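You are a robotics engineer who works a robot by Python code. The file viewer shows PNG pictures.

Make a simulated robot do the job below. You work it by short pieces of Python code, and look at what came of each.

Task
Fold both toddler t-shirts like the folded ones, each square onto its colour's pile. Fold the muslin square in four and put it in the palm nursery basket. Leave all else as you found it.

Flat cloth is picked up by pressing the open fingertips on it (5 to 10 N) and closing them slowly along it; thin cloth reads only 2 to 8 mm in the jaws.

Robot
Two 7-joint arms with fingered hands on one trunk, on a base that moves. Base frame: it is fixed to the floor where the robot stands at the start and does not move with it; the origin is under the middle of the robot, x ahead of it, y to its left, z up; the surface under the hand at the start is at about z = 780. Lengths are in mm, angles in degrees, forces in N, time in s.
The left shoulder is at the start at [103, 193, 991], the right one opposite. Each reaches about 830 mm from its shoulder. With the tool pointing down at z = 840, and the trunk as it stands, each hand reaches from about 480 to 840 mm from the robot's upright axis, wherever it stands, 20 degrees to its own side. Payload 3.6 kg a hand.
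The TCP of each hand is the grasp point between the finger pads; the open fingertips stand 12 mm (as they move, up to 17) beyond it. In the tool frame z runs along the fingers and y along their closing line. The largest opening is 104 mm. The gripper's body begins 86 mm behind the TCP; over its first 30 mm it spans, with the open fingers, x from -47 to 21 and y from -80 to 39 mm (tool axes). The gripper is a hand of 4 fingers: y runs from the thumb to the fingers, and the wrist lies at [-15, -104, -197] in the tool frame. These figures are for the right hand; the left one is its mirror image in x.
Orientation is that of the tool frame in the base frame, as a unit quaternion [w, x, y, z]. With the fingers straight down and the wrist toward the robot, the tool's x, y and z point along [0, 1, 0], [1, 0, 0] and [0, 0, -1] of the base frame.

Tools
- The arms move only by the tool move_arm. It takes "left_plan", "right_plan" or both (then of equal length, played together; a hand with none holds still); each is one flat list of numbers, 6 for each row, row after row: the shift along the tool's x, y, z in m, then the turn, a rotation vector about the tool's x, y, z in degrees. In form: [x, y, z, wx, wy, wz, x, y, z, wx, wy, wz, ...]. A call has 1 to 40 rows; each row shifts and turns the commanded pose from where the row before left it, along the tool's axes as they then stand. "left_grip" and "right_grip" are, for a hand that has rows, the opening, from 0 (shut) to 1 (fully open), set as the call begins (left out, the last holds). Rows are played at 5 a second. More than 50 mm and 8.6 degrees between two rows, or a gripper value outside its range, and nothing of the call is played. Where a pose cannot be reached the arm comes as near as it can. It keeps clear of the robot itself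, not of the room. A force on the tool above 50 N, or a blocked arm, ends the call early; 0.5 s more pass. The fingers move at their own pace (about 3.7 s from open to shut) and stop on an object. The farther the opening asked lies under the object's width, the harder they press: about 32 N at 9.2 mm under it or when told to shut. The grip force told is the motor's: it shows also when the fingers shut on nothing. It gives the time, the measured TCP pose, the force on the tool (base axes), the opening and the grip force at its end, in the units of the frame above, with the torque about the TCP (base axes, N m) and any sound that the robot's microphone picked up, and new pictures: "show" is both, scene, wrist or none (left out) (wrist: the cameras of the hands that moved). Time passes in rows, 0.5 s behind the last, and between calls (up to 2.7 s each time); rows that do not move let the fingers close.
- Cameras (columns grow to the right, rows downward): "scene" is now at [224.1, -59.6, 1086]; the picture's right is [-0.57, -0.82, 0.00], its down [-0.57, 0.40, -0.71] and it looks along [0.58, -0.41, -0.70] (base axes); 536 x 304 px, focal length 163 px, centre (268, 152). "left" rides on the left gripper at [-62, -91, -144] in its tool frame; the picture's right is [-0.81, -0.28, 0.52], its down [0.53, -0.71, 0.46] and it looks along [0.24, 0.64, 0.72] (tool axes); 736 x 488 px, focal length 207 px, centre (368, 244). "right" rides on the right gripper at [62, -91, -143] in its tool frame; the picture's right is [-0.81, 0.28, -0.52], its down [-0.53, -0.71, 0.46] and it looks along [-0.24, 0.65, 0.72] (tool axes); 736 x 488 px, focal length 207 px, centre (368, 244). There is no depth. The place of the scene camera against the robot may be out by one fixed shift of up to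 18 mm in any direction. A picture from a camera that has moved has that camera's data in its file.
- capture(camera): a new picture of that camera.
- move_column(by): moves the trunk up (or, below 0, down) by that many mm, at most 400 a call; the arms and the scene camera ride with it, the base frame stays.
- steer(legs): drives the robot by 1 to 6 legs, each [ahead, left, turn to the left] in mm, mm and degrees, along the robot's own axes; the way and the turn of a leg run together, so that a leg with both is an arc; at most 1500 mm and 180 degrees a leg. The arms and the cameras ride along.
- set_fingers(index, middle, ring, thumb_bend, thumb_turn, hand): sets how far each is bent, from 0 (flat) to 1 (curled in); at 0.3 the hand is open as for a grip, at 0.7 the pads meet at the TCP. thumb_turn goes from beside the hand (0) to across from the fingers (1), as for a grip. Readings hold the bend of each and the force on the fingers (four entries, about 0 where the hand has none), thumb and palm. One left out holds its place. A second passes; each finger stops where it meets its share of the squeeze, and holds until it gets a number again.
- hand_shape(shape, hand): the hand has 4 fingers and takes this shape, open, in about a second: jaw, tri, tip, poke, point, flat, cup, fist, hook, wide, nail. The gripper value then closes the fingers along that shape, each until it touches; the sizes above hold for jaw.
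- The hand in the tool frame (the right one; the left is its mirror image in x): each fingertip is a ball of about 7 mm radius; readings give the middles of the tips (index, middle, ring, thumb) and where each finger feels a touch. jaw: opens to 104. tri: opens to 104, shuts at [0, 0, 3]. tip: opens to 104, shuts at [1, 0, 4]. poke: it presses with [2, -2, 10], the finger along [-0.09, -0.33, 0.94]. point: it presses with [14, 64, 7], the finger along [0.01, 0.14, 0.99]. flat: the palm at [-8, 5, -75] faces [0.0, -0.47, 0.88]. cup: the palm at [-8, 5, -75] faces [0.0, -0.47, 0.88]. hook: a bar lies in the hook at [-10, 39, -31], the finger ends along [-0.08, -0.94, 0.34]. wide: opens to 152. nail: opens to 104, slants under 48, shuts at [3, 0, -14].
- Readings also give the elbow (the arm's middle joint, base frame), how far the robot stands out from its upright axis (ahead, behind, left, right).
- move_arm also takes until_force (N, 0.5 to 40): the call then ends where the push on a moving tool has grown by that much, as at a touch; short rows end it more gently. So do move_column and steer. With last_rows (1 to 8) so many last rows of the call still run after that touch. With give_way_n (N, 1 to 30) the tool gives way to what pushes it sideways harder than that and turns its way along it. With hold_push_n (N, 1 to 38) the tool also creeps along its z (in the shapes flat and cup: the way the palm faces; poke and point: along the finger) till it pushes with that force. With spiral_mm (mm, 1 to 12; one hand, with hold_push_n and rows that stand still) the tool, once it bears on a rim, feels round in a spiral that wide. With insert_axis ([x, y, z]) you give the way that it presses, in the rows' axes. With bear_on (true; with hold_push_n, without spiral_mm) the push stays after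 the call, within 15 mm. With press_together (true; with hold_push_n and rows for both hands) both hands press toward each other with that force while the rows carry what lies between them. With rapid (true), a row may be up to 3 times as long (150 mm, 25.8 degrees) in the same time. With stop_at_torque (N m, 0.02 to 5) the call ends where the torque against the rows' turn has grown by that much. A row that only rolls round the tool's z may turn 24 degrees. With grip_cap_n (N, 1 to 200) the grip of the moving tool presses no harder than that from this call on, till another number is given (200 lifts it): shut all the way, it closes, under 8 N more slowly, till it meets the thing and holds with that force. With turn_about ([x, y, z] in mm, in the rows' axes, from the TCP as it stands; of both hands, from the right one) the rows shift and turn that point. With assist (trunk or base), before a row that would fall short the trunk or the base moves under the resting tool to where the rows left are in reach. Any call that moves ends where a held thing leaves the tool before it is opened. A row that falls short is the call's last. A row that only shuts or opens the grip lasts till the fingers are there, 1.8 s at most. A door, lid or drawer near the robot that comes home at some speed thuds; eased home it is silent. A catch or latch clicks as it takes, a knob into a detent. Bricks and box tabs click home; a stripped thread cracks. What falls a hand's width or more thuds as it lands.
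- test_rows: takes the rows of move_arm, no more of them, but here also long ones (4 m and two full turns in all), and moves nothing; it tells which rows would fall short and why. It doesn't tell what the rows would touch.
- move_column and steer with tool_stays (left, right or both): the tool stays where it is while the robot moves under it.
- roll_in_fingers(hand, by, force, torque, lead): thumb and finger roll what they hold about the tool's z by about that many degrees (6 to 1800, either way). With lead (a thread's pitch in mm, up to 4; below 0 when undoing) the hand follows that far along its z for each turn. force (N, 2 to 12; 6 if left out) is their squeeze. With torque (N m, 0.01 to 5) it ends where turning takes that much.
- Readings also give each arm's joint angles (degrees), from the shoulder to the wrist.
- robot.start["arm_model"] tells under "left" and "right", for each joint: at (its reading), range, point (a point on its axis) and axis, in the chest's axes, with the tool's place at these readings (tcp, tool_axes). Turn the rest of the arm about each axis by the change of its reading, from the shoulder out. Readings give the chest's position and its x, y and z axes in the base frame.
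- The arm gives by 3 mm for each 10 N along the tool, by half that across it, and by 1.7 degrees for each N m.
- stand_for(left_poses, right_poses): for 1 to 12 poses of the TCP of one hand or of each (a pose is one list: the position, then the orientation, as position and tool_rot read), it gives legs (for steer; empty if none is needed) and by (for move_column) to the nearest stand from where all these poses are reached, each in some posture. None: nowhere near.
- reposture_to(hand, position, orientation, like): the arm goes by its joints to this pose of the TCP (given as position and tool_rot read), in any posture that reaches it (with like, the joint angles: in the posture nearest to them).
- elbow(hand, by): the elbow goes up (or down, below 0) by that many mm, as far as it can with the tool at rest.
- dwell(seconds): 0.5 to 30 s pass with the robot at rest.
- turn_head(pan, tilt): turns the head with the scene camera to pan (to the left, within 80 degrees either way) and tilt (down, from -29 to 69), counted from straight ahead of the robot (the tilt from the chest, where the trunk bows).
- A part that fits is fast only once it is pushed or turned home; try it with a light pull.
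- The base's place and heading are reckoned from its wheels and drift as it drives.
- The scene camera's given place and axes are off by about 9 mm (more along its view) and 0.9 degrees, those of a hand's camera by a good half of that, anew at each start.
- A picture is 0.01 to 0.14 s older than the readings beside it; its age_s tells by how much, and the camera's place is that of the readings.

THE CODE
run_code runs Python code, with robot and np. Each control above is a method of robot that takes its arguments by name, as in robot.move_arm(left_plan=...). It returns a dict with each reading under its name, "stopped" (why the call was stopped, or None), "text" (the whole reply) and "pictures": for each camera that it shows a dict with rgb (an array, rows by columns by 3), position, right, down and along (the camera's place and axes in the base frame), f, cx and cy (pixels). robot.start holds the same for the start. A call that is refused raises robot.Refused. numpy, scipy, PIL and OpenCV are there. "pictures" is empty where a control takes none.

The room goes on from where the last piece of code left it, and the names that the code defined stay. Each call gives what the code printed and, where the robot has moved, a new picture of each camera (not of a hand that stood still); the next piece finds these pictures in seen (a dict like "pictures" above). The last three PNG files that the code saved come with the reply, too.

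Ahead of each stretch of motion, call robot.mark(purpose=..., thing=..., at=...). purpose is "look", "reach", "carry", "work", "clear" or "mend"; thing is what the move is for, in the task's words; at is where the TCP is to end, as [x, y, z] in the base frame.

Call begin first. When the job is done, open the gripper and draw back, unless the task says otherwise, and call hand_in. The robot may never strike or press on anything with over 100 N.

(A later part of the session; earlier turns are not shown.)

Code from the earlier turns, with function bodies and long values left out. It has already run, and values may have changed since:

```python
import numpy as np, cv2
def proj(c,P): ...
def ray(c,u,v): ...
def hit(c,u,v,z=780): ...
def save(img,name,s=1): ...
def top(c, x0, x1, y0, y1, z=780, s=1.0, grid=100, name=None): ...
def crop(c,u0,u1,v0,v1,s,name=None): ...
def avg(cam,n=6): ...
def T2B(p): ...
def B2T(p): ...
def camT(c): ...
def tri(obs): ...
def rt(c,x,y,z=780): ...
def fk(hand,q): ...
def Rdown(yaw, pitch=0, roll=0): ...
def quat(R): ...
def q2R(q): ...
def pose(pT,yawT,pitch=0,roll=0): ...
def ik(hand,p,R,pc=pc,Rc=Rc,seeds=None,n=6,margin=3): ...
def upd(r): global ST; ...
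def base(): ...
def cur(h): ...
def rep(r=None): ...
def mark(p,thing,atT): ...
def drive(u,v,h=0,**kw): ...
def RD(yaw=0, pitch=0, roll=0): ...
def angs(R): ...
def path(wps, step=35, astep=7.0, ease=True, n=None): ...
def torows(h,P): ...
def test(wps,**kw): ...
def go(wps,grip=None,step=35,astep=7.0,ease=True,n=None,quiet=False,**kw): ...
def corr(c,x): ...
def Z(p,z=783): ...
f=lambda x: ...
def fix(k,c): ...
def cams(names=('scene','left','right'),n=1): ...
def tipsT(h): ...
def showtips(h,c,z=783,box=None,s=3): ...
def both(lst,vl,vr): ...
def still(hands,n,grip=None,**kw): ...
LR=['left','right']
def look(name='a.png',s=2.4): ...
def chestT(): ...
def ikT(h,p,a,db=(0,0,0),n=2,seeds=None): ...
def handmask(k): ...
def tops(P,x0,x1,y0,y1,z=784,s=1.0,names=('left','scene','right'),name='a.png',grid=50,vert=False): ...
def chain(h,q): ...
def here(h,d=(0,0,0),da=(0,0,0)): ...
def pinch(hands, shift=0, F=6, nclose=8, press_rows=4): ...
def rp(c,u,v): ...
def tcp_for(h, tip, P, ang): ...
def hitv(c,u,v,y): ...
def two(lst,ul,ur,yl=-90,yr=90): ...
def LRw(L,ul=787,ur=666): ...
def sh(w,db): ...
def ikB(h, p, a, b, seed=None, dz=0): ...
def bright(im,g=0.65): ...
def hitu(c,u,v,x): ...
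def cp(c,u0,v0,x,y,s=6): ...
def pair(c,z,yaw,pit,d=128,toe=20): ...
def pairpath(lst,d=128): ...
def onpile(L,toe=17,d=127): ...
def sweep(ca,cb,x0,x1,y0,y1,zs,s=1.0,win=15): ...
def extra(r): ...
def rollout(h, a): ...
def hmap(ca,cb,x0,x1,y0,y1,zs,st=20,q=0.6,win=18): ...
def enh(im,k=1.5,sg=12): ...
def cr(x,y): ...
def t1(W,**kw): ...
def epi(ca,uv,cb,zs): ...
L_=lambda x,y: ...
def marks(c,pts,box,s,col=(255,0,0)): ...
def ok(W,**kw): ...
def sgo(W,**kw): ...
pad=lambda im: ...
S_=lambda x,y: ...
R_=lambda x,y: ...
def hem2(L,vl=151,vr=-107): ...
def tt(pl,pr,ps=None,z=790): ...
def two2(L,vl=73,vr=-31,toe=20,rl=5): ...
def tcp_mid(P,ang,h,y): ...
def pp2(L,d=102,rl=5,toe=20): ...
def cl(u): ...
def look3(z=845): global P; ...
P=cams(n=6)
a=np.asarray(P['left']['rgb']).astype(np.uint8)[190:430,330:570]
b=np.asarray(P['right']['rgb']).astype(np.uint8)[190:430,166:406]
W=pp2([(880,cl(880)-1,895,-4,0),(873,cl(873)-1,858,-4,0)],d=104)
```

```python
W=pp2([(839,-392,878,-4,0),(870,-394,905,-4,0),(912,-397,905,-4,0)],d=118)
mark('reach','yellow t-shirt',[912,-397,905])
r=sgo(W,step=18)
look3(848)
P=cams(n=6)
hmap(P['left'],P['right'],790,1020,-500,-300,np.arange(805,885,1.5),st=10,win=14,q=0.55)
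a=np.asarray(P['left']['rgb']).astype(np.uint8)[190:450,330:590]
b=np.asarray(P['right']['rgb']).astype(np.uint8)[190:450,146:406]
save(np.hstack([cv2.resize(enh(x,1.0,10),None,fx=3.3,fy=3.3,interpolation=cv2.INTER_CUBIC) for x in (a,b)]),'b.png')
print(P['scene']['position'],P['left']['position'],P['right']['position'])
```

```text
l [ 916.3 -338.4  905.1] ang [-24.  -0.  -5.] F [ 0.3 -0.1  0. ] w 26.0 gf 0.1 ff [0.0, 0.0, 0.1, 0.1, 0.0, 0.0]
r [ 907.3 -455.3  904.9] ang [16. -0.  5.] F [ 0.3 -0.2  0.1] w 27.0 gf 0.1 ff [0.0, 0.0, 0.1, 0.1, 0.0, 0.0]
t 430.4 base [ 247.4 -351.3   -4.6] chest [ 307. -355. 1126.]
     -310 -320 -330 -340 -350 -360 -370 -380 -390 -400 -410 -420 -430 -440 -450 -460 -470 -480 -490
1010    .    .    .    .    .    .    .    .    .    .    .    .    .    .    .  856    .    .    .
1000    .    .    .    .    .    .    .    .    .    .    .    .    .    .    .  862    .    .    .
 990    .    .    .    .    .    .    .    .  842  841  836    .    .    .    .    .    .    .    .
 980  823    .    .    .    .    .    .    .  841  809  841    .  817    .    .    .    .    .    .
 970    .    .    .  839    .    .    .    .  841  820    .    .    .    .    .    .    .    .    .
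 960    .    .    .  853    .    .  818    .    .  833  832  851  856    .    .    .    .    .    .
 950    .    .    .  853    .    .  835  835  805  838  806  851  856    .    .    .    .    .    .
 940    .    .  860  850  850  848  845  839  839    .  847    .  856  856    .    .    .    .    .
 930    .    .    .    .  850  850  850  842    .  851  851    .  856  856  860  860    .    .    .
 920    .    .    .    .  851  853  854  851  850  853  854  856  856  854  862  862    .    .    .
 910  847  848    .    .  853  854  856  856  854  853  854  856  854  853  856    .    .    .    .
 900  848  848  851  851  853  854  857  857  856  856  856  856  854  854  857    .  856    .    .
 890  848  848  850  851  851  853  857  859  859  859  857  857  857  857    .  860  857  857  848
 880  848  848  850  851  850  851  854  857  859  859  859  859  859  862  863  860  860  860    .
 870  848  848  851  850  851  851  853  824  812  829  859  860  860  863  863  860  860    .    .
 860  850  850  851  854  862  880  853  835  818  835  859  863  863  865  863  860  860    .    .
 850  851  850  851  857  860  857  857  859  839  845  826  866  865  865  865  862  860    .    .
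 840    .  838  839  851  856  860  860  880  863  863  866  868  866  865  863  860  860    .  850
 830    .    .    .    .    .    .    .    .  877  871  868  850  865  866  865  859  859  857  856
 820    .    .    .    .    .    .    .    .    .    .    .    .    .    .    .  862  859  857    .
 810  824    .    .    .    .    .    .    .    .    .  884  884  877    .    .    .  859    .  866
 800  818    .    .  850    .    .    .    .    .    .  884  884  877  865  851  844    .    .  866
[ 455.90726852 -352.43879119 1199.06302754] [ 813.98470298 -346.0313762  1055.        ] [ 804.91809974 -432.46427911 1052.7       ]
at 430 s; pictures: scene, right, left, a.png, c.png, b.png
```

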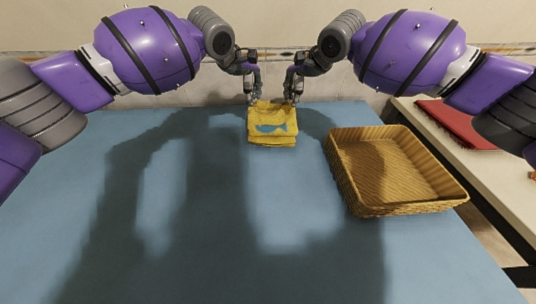

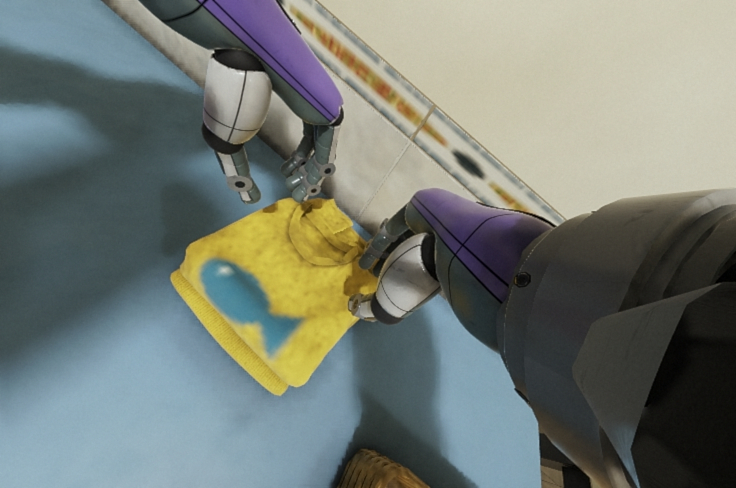

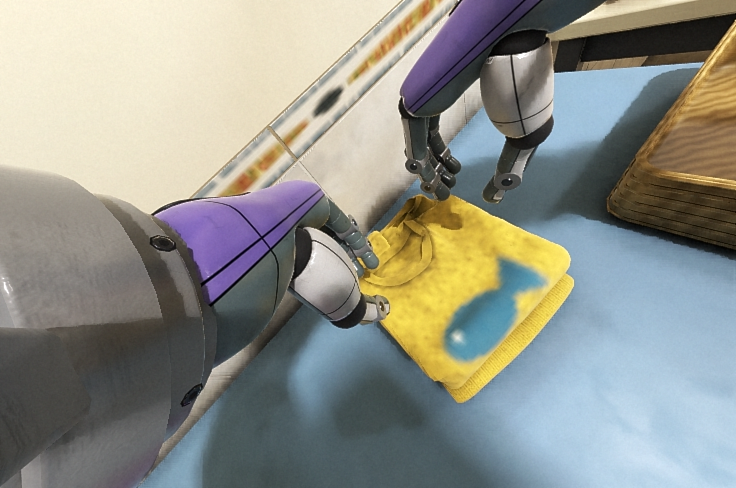

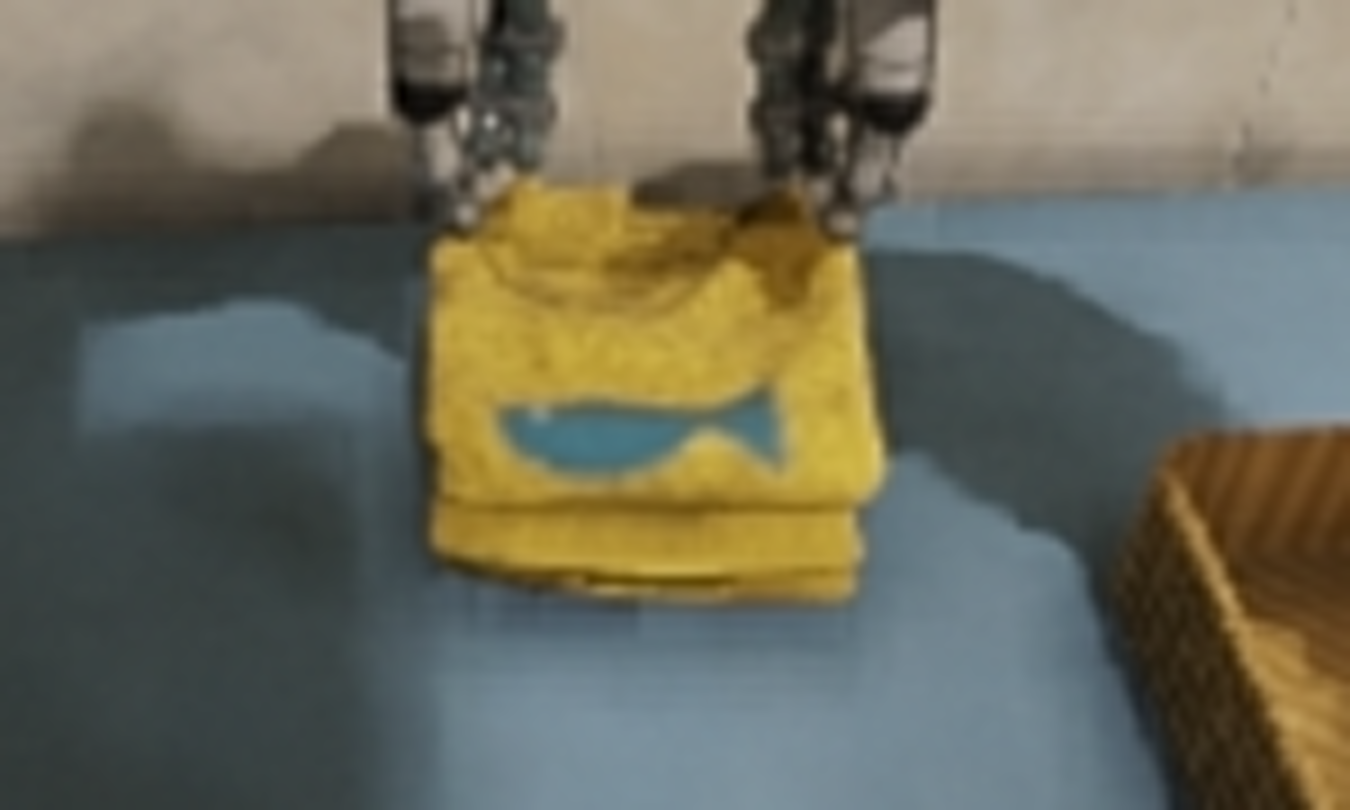

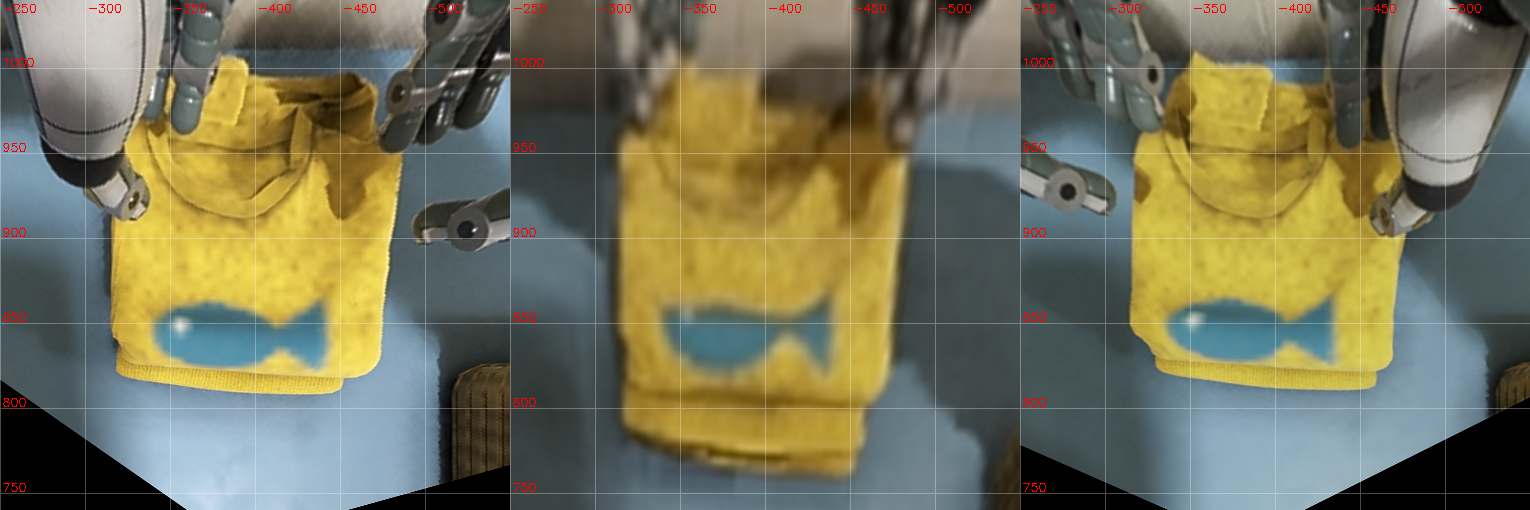

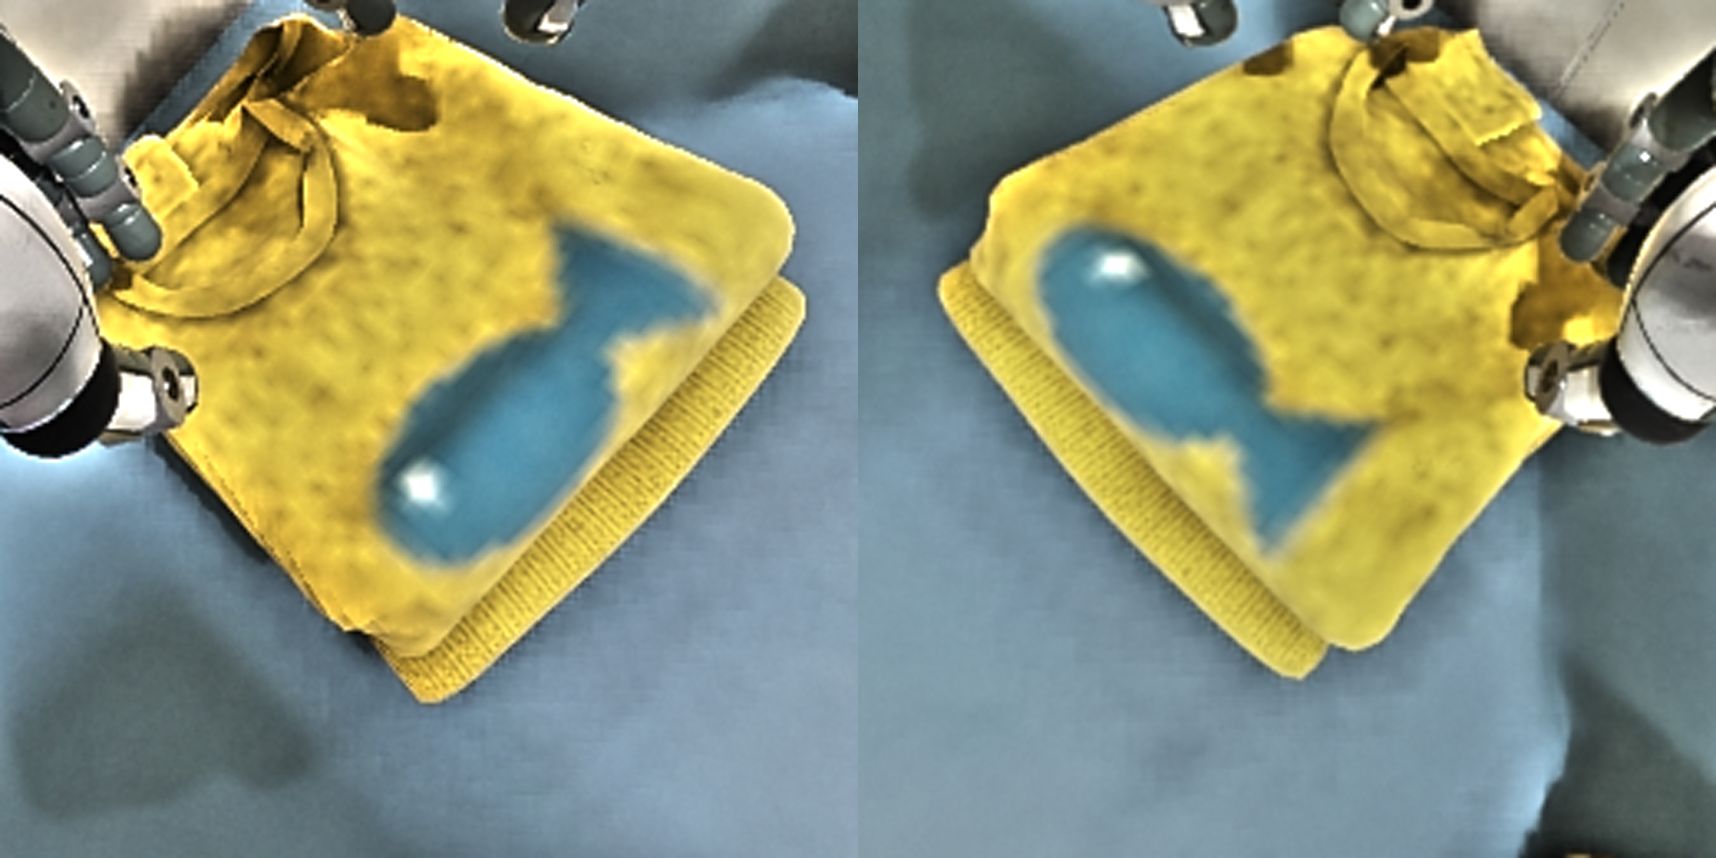

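```python
aL=(-22,0,-5);aR=(14,0,5)
mark('mend','yellow t-shirt',[930,-397,845])
W={'left':[tcp_for('left',1,(948,-338,880),aL),tcp_for('left',1,(949,-338,856),aL)],'right':[tcp_for('right',1,(948,-454,880),aR),tcp_for('right',1,(949,-454,856),aR)]}
r=sgo(W,step=14,quiet=True)
r=go({h:[here(h,(0,0,-22))] for h in LR},step=3,until_force=1.5,ease=False)
r=pinch(LR,shift=8,F=4.5)
print(tipsT('left').round(),tipsT('right').round())
r=go({h:[here(h,(-8,0,30))] for h in LR},step=10)
look3(860)
```

```text
STOPPED: stopped in row 8 (right hand): the force on the tool changed by as much as was asked; the commanded pose now lies on the row's line, as far along as the tool got
l [ 926.8 -340.4  844.5] ang [-22.   0.  -5.] F [ 0.2 -0.2  0.4] w 25.6 gf 0.0 ff [0.0, 0.0, 0.0, 0.1, 0.0, 0.0]
r [ 927.4 -448.6  843.1] ang [14. -0.  5.] F [ 0.4 -0.5  0.9] w 27.2 gf 0.1 ff [0.1, 0.0, 0.1, 0.0, 0.0, 0.1]
t 434.1 base [ 247.4 -351.3   -4.6] chest [ 307. -355. 1126.]
pressed [([926.5, -340.8, 840.7], 3.3), ([927.1, -448.5, 841.4], 3.2)]
l [ 933.3 -343.6  840. ] ang [-22.   0.  -5.] F [-0.7  0.8  3.8] w 0.0 gf 31.4 ff [0.1, 0.0, 0.0, 0.0, 0.0, 0.0]
r [ 934.6 -445.5  840.2] ang [14. -0.  5.] F [ 0.1 -0.3  3.3] w 0.0 gf 32.2 ff [0.1, 0.0, 0.0, 0.0, 0.1, 0.0]
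t 437.9 base [ 247.4 -351.3   -4.6] chest [ 307. -354. 1126.]
[[ 934. -351.  837.]
 [ 938. -337.  836.]
 [ 943. -318.  838.]
 [ 924. -340.  836.]] [[ 935. -439.  837.]
 [ 938. -456.  836.]
 [ 940. -473.  838.]
 [ 927. -447.  837.]]
l [ 925.9 -344.   868.4] ang [-22.   0.  -5.] F [ 0.3 -0.4 -0.1] w 0.0 gf 32.1 ff [0.0, 0.0, 0.0, 0.0, 0.0, 0.1]
r [ 927.4 -446.1  868. ] ang [14. -0.  5.] F [ 0.4 -0.3  0. ] w 0.0 gf 31.8 ff [0.0, 0.1, 0.0, 0.0, 0.1, 0.0]
t 439.9 base [ 247.4 -351.3   -4.6] chest [ 307. -355. 1126.]
at 440 s; pictures: scene, right, left, a.png, b.png, c.png
```

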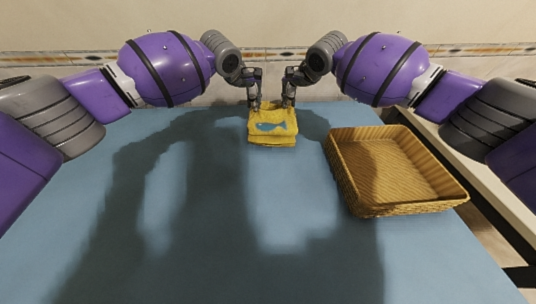

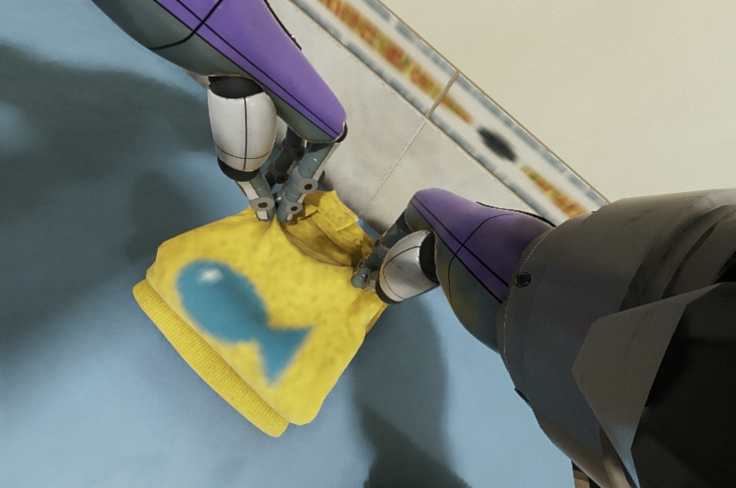

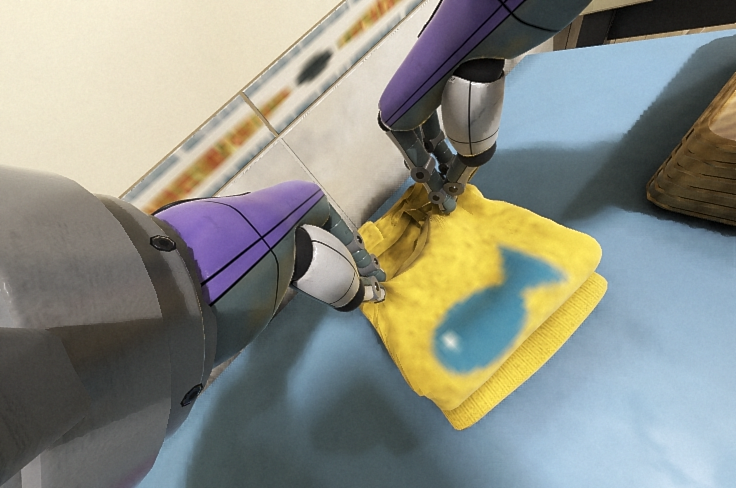

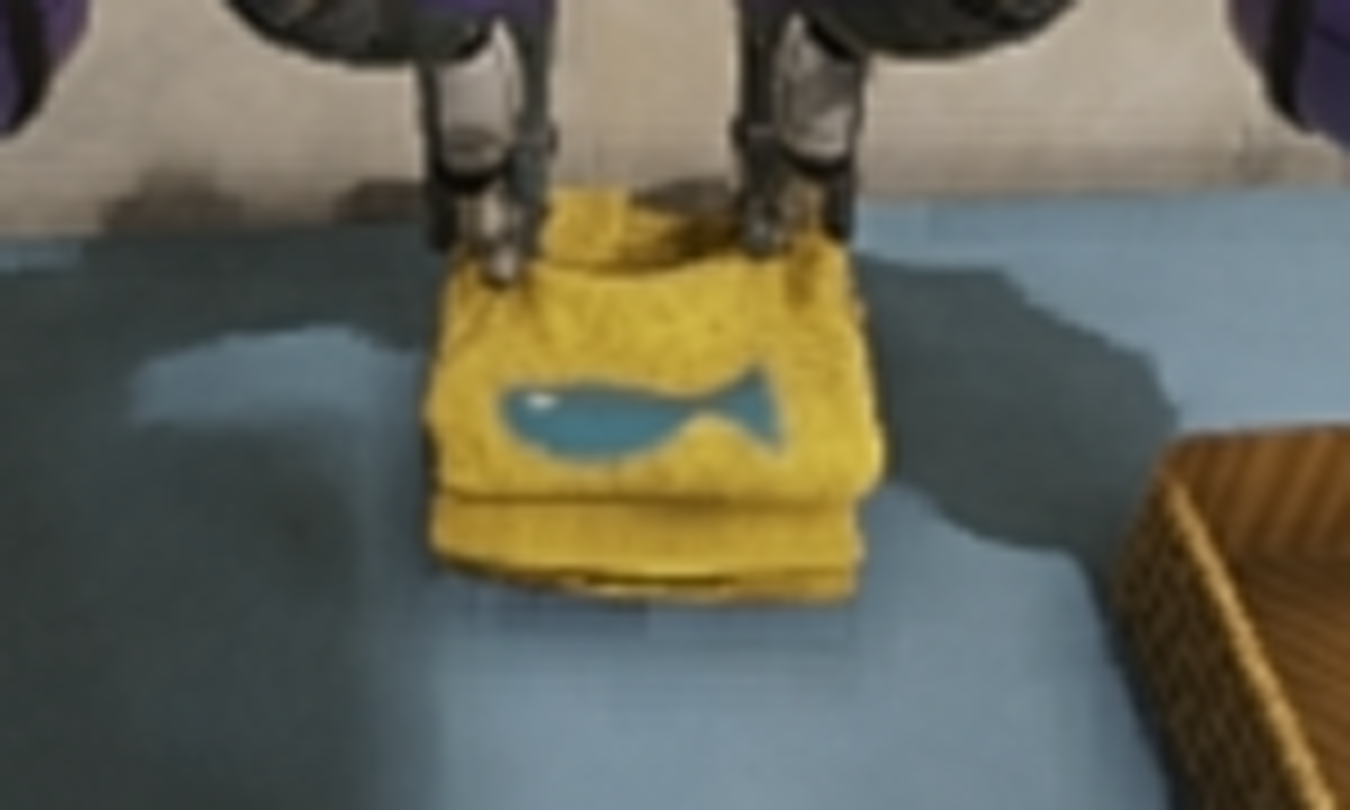

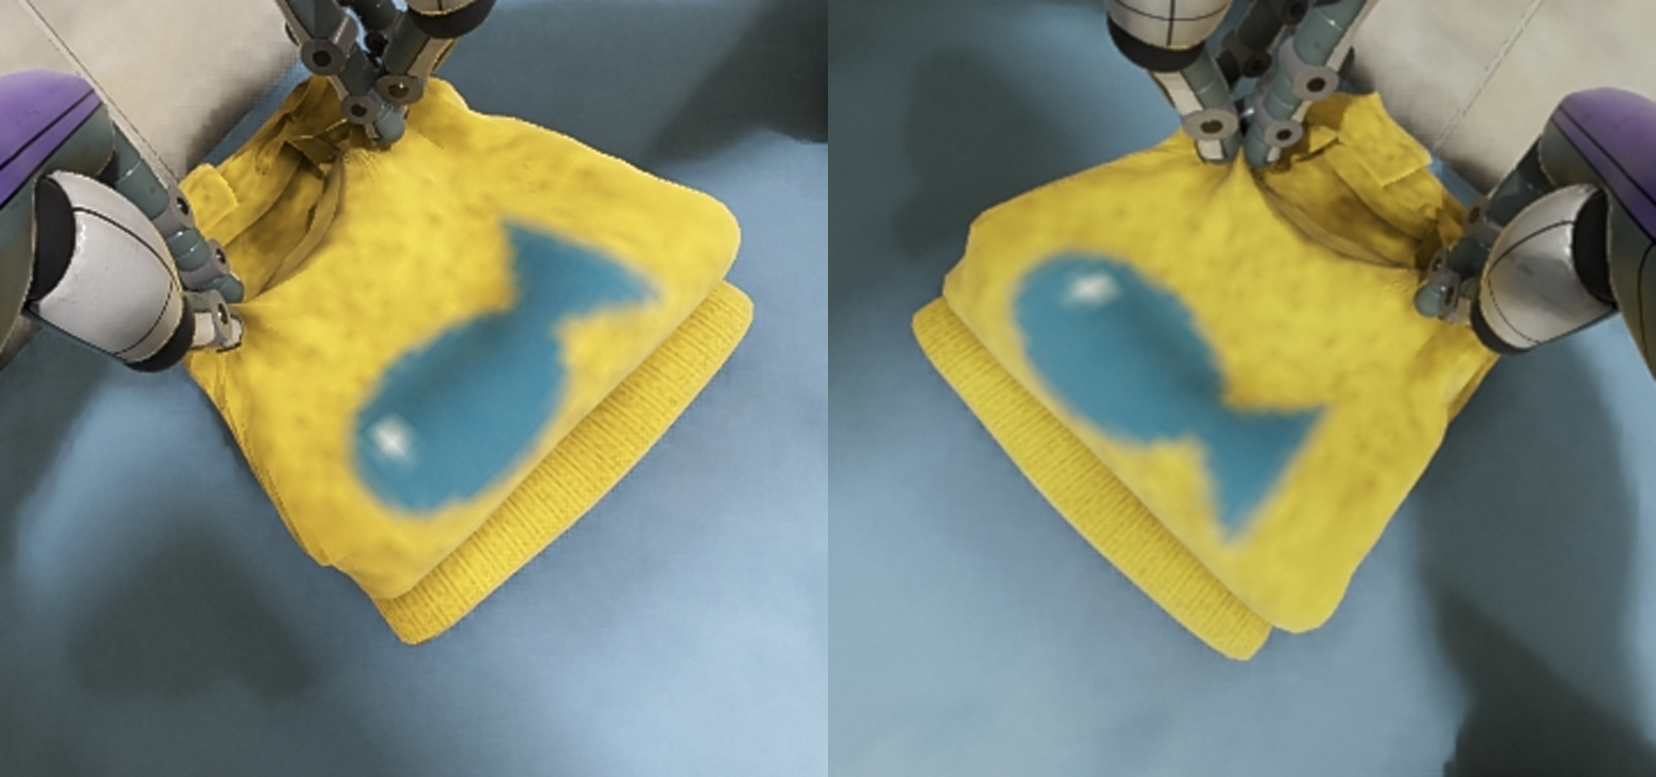

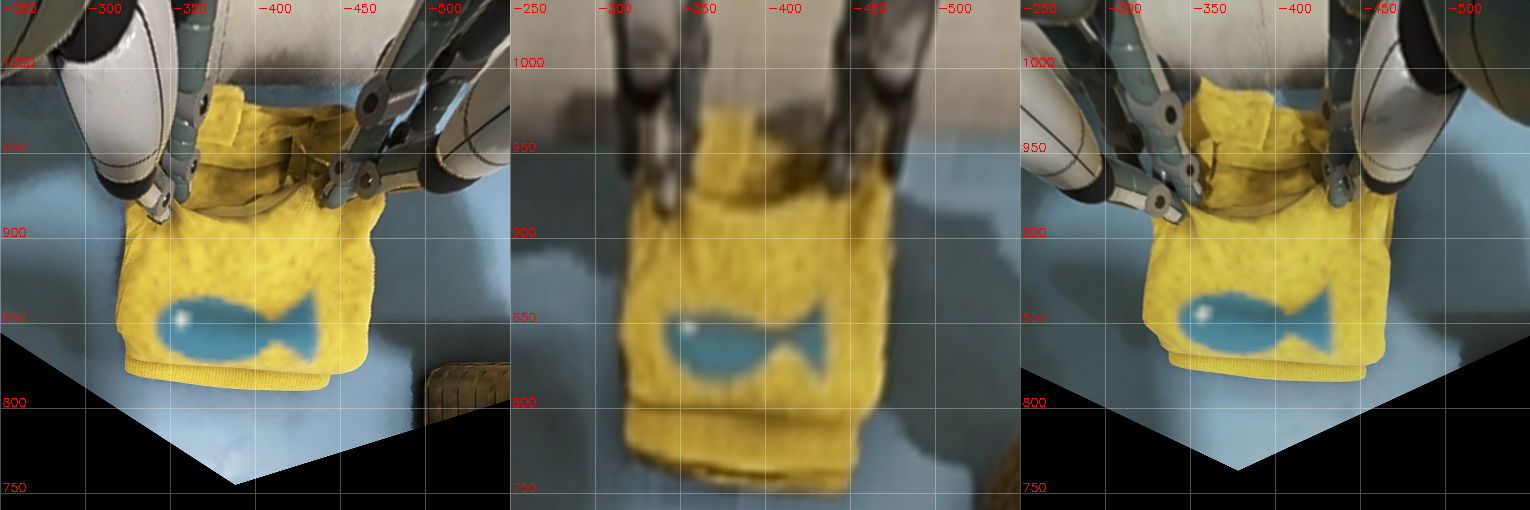

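```python
def pq(L,d=103): return pp2([(u,-395-(u-927)*0.07,z,-4,p) for u,z,p in L],d=d,toe=18)
r=sgo(pq([(905,900,0),(868,938,0)]),step=14)
P=cams(n=3)
crop(P['scene'],200,350,70,160,9,'a.png');
a=np.asarray(P['left']['rgb']).astype(np.uint8)[170:430,300:560]
b=np.asarray(P['right']['rgb']).astype(np.uint8)[170:430,176:436]
save(np.hstack([cv2.resize(x,None,fx=3.3,fy=3.3,interpolation=cv2.INTER_CUBIC) for x in (a,b)]),'b.png')
tops(P,740,1040,-550,-250,z=838,s=1.7,name='c.png')
```

```text
l [ 871.2 -339.4  937.3] ang [-22.   0.  -5.] F [ 0.5 -0.6 -0.1] w 0.0 gf 32.0 ff [0.1, 0.1, 0.0, 0.0, 0.0, 0.0]
r [ 863.9 -442.2  938.2] ang [14.  0.  5.] F [ 0.3 -0.2  0.1] w 0.0 gf 31.4 ff [0.1, 0.0, 0.0, 0.0, 0.0, 0.0]
t 442.1 base [ 247.4 -351.3   -4.6] chest [ 307. -355. 1126.]
at 442 s; pictures: scene, right, left, a.png, b.png, c.png
```

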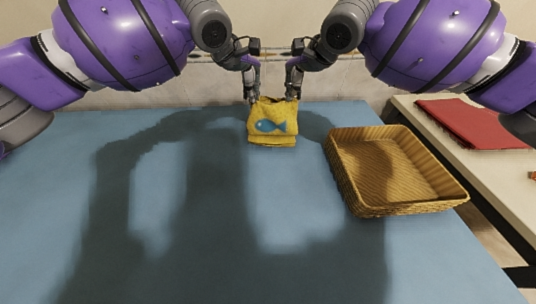

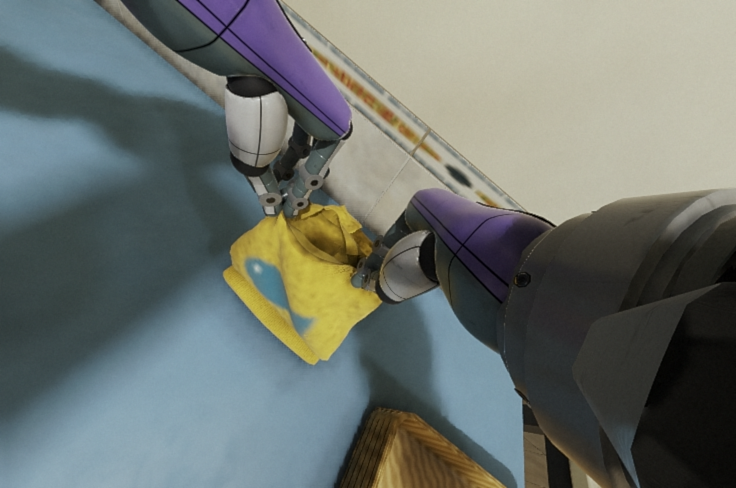

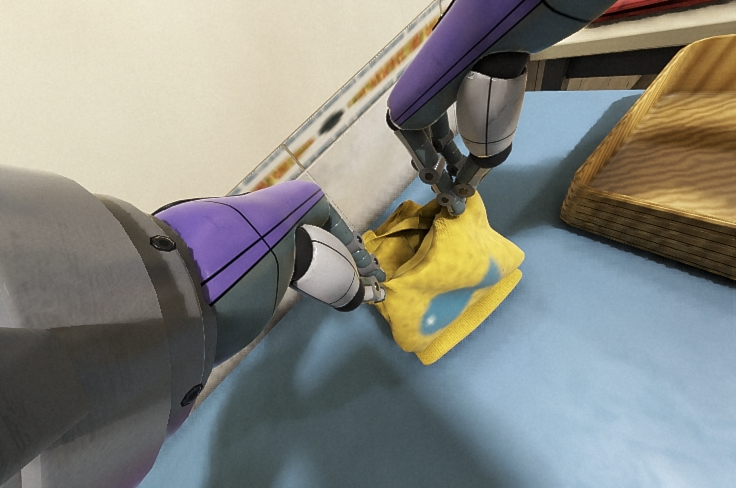

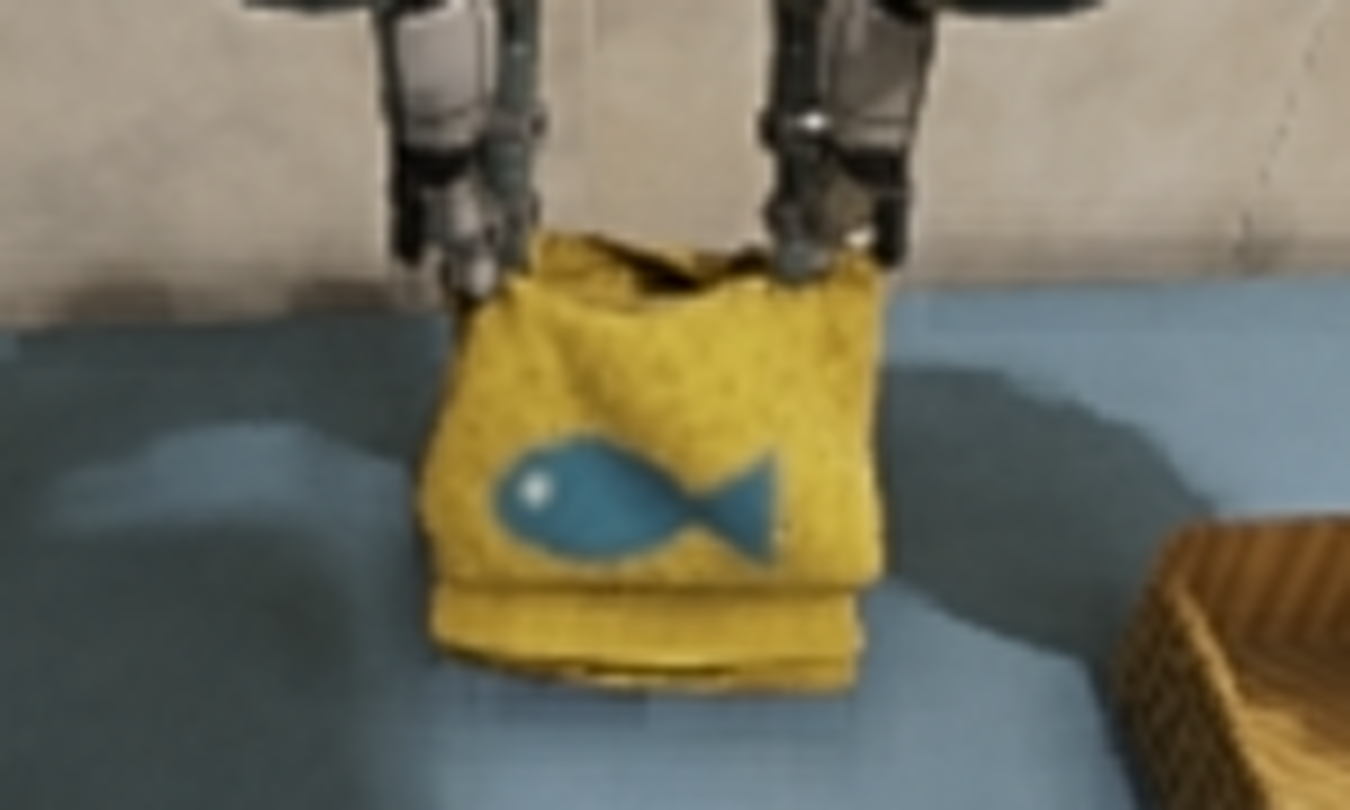

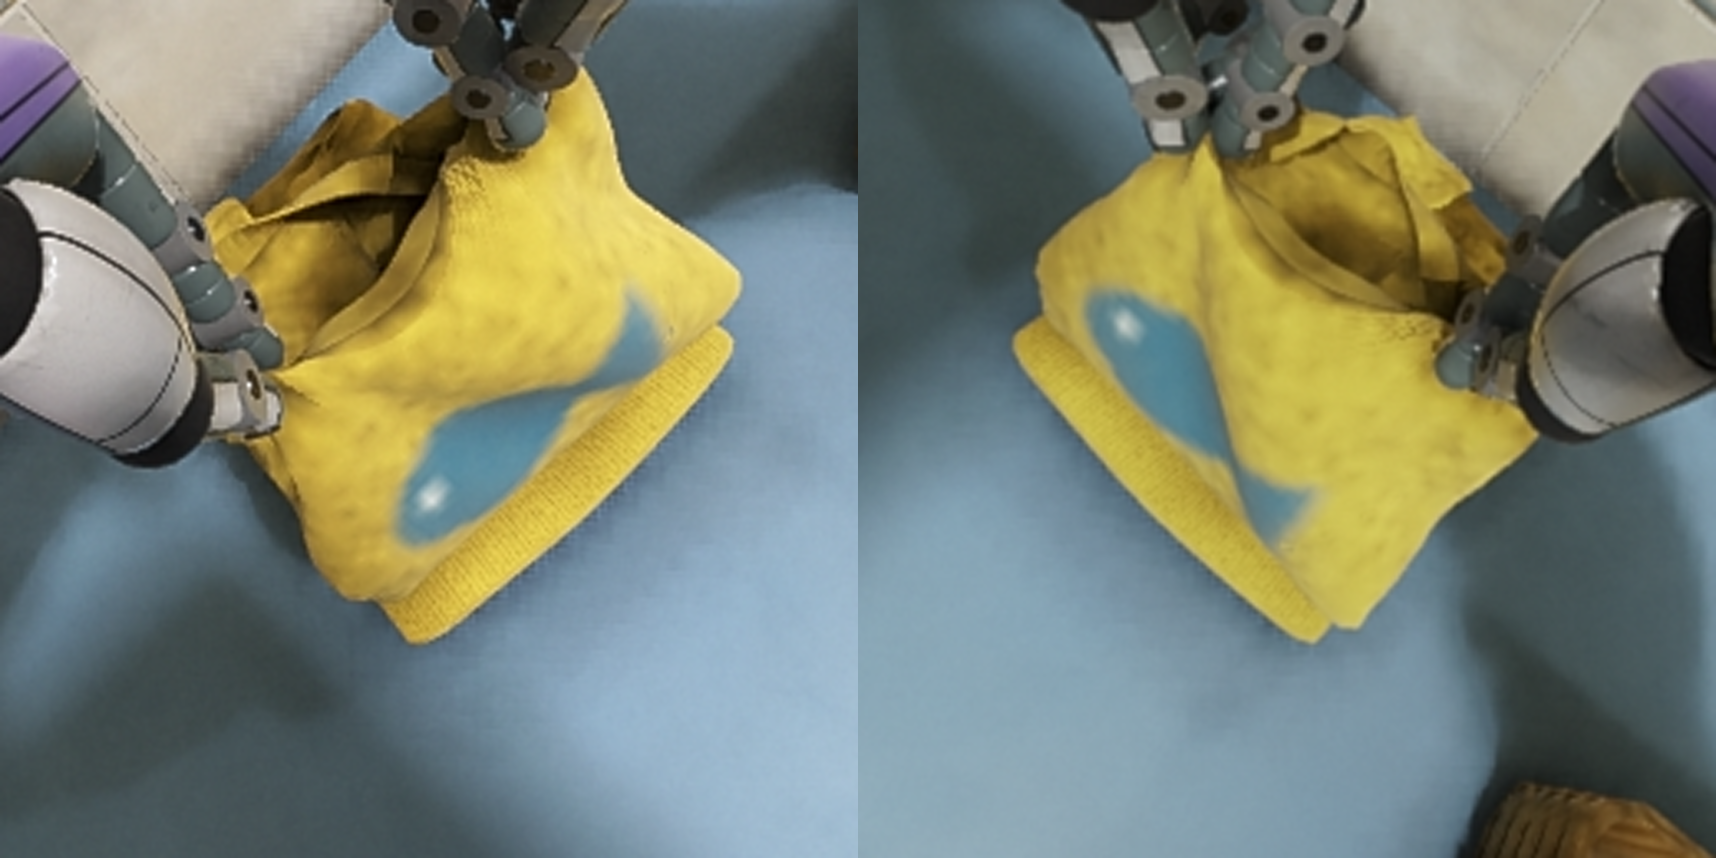

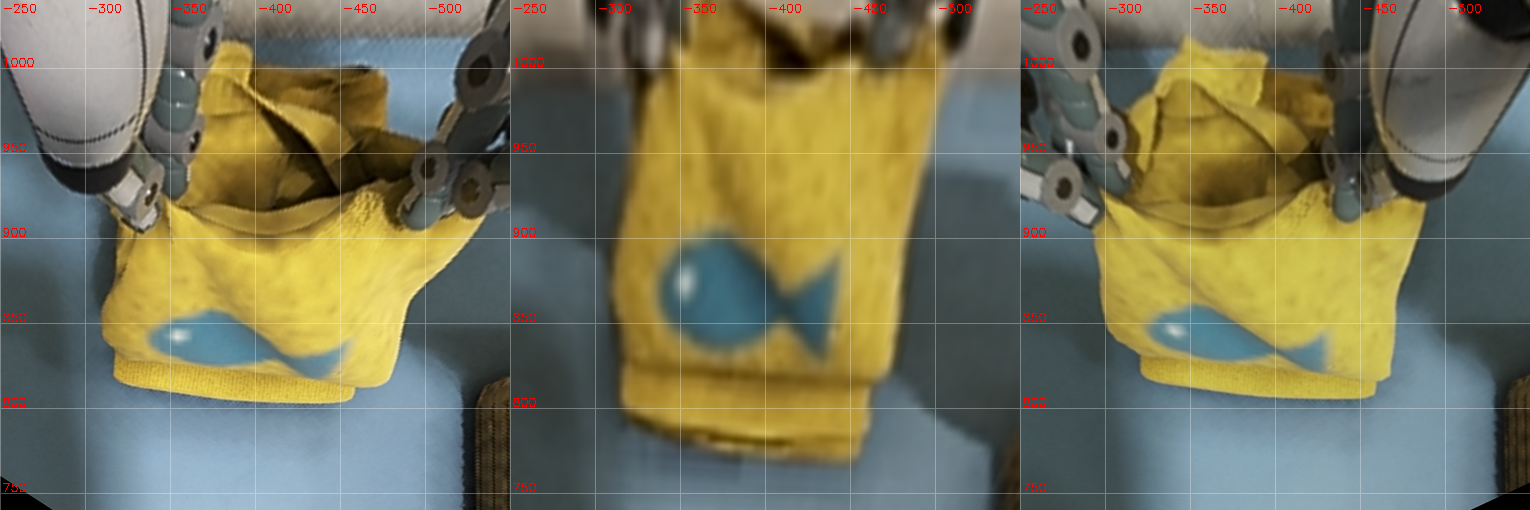

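```python
r=sgo(pq([(838,962,0),(815,985,0)]),step=10)
def look4():
    global P
    P=cams(n=3)
    crop(P['scene'],200,350,70,160,9,'a.png');
    a=np.asarray(P['left']['rgb']).astype(np.uint8)[170:400,310:540]
    b=np.asarray(P['right']['rgb']).astype(np.uint8)[170:400,196:426]
    save(np.hstack([cv2.resize(x,None,fx=3.6,fy=3.6,interpolation=cv2.INTER_CUBIC) for x in (a,b)]),'b.png')
    tops(P,740,1040,-550,-250,z=838,s=1.7,name='c.png')
look4()
```

```text
l [ 819.1 -336.7  984.9] ang [-22.   0.  -5.] F [ 0.6 -0.5 -0.2] w 0.0 gf 32.0 ff [0.0, 0.1, 0.0, 0.1, 0.1, 0.0]
r [ 811.7 -438.1  984.4] ang [14.  0.  5.] F [ 0.3 -0.4  0.1] w 0.0 gf 31.8 ff [0.0, 0.1, 0.0, 0.0, 0.0, 0.0]
t 444.8 base [ 247.4 -351.3   -4.6] chest [ 307. -355. 1126.]
at 445 s; pictures: scene, right, left, a.png, b.png, c.png
```

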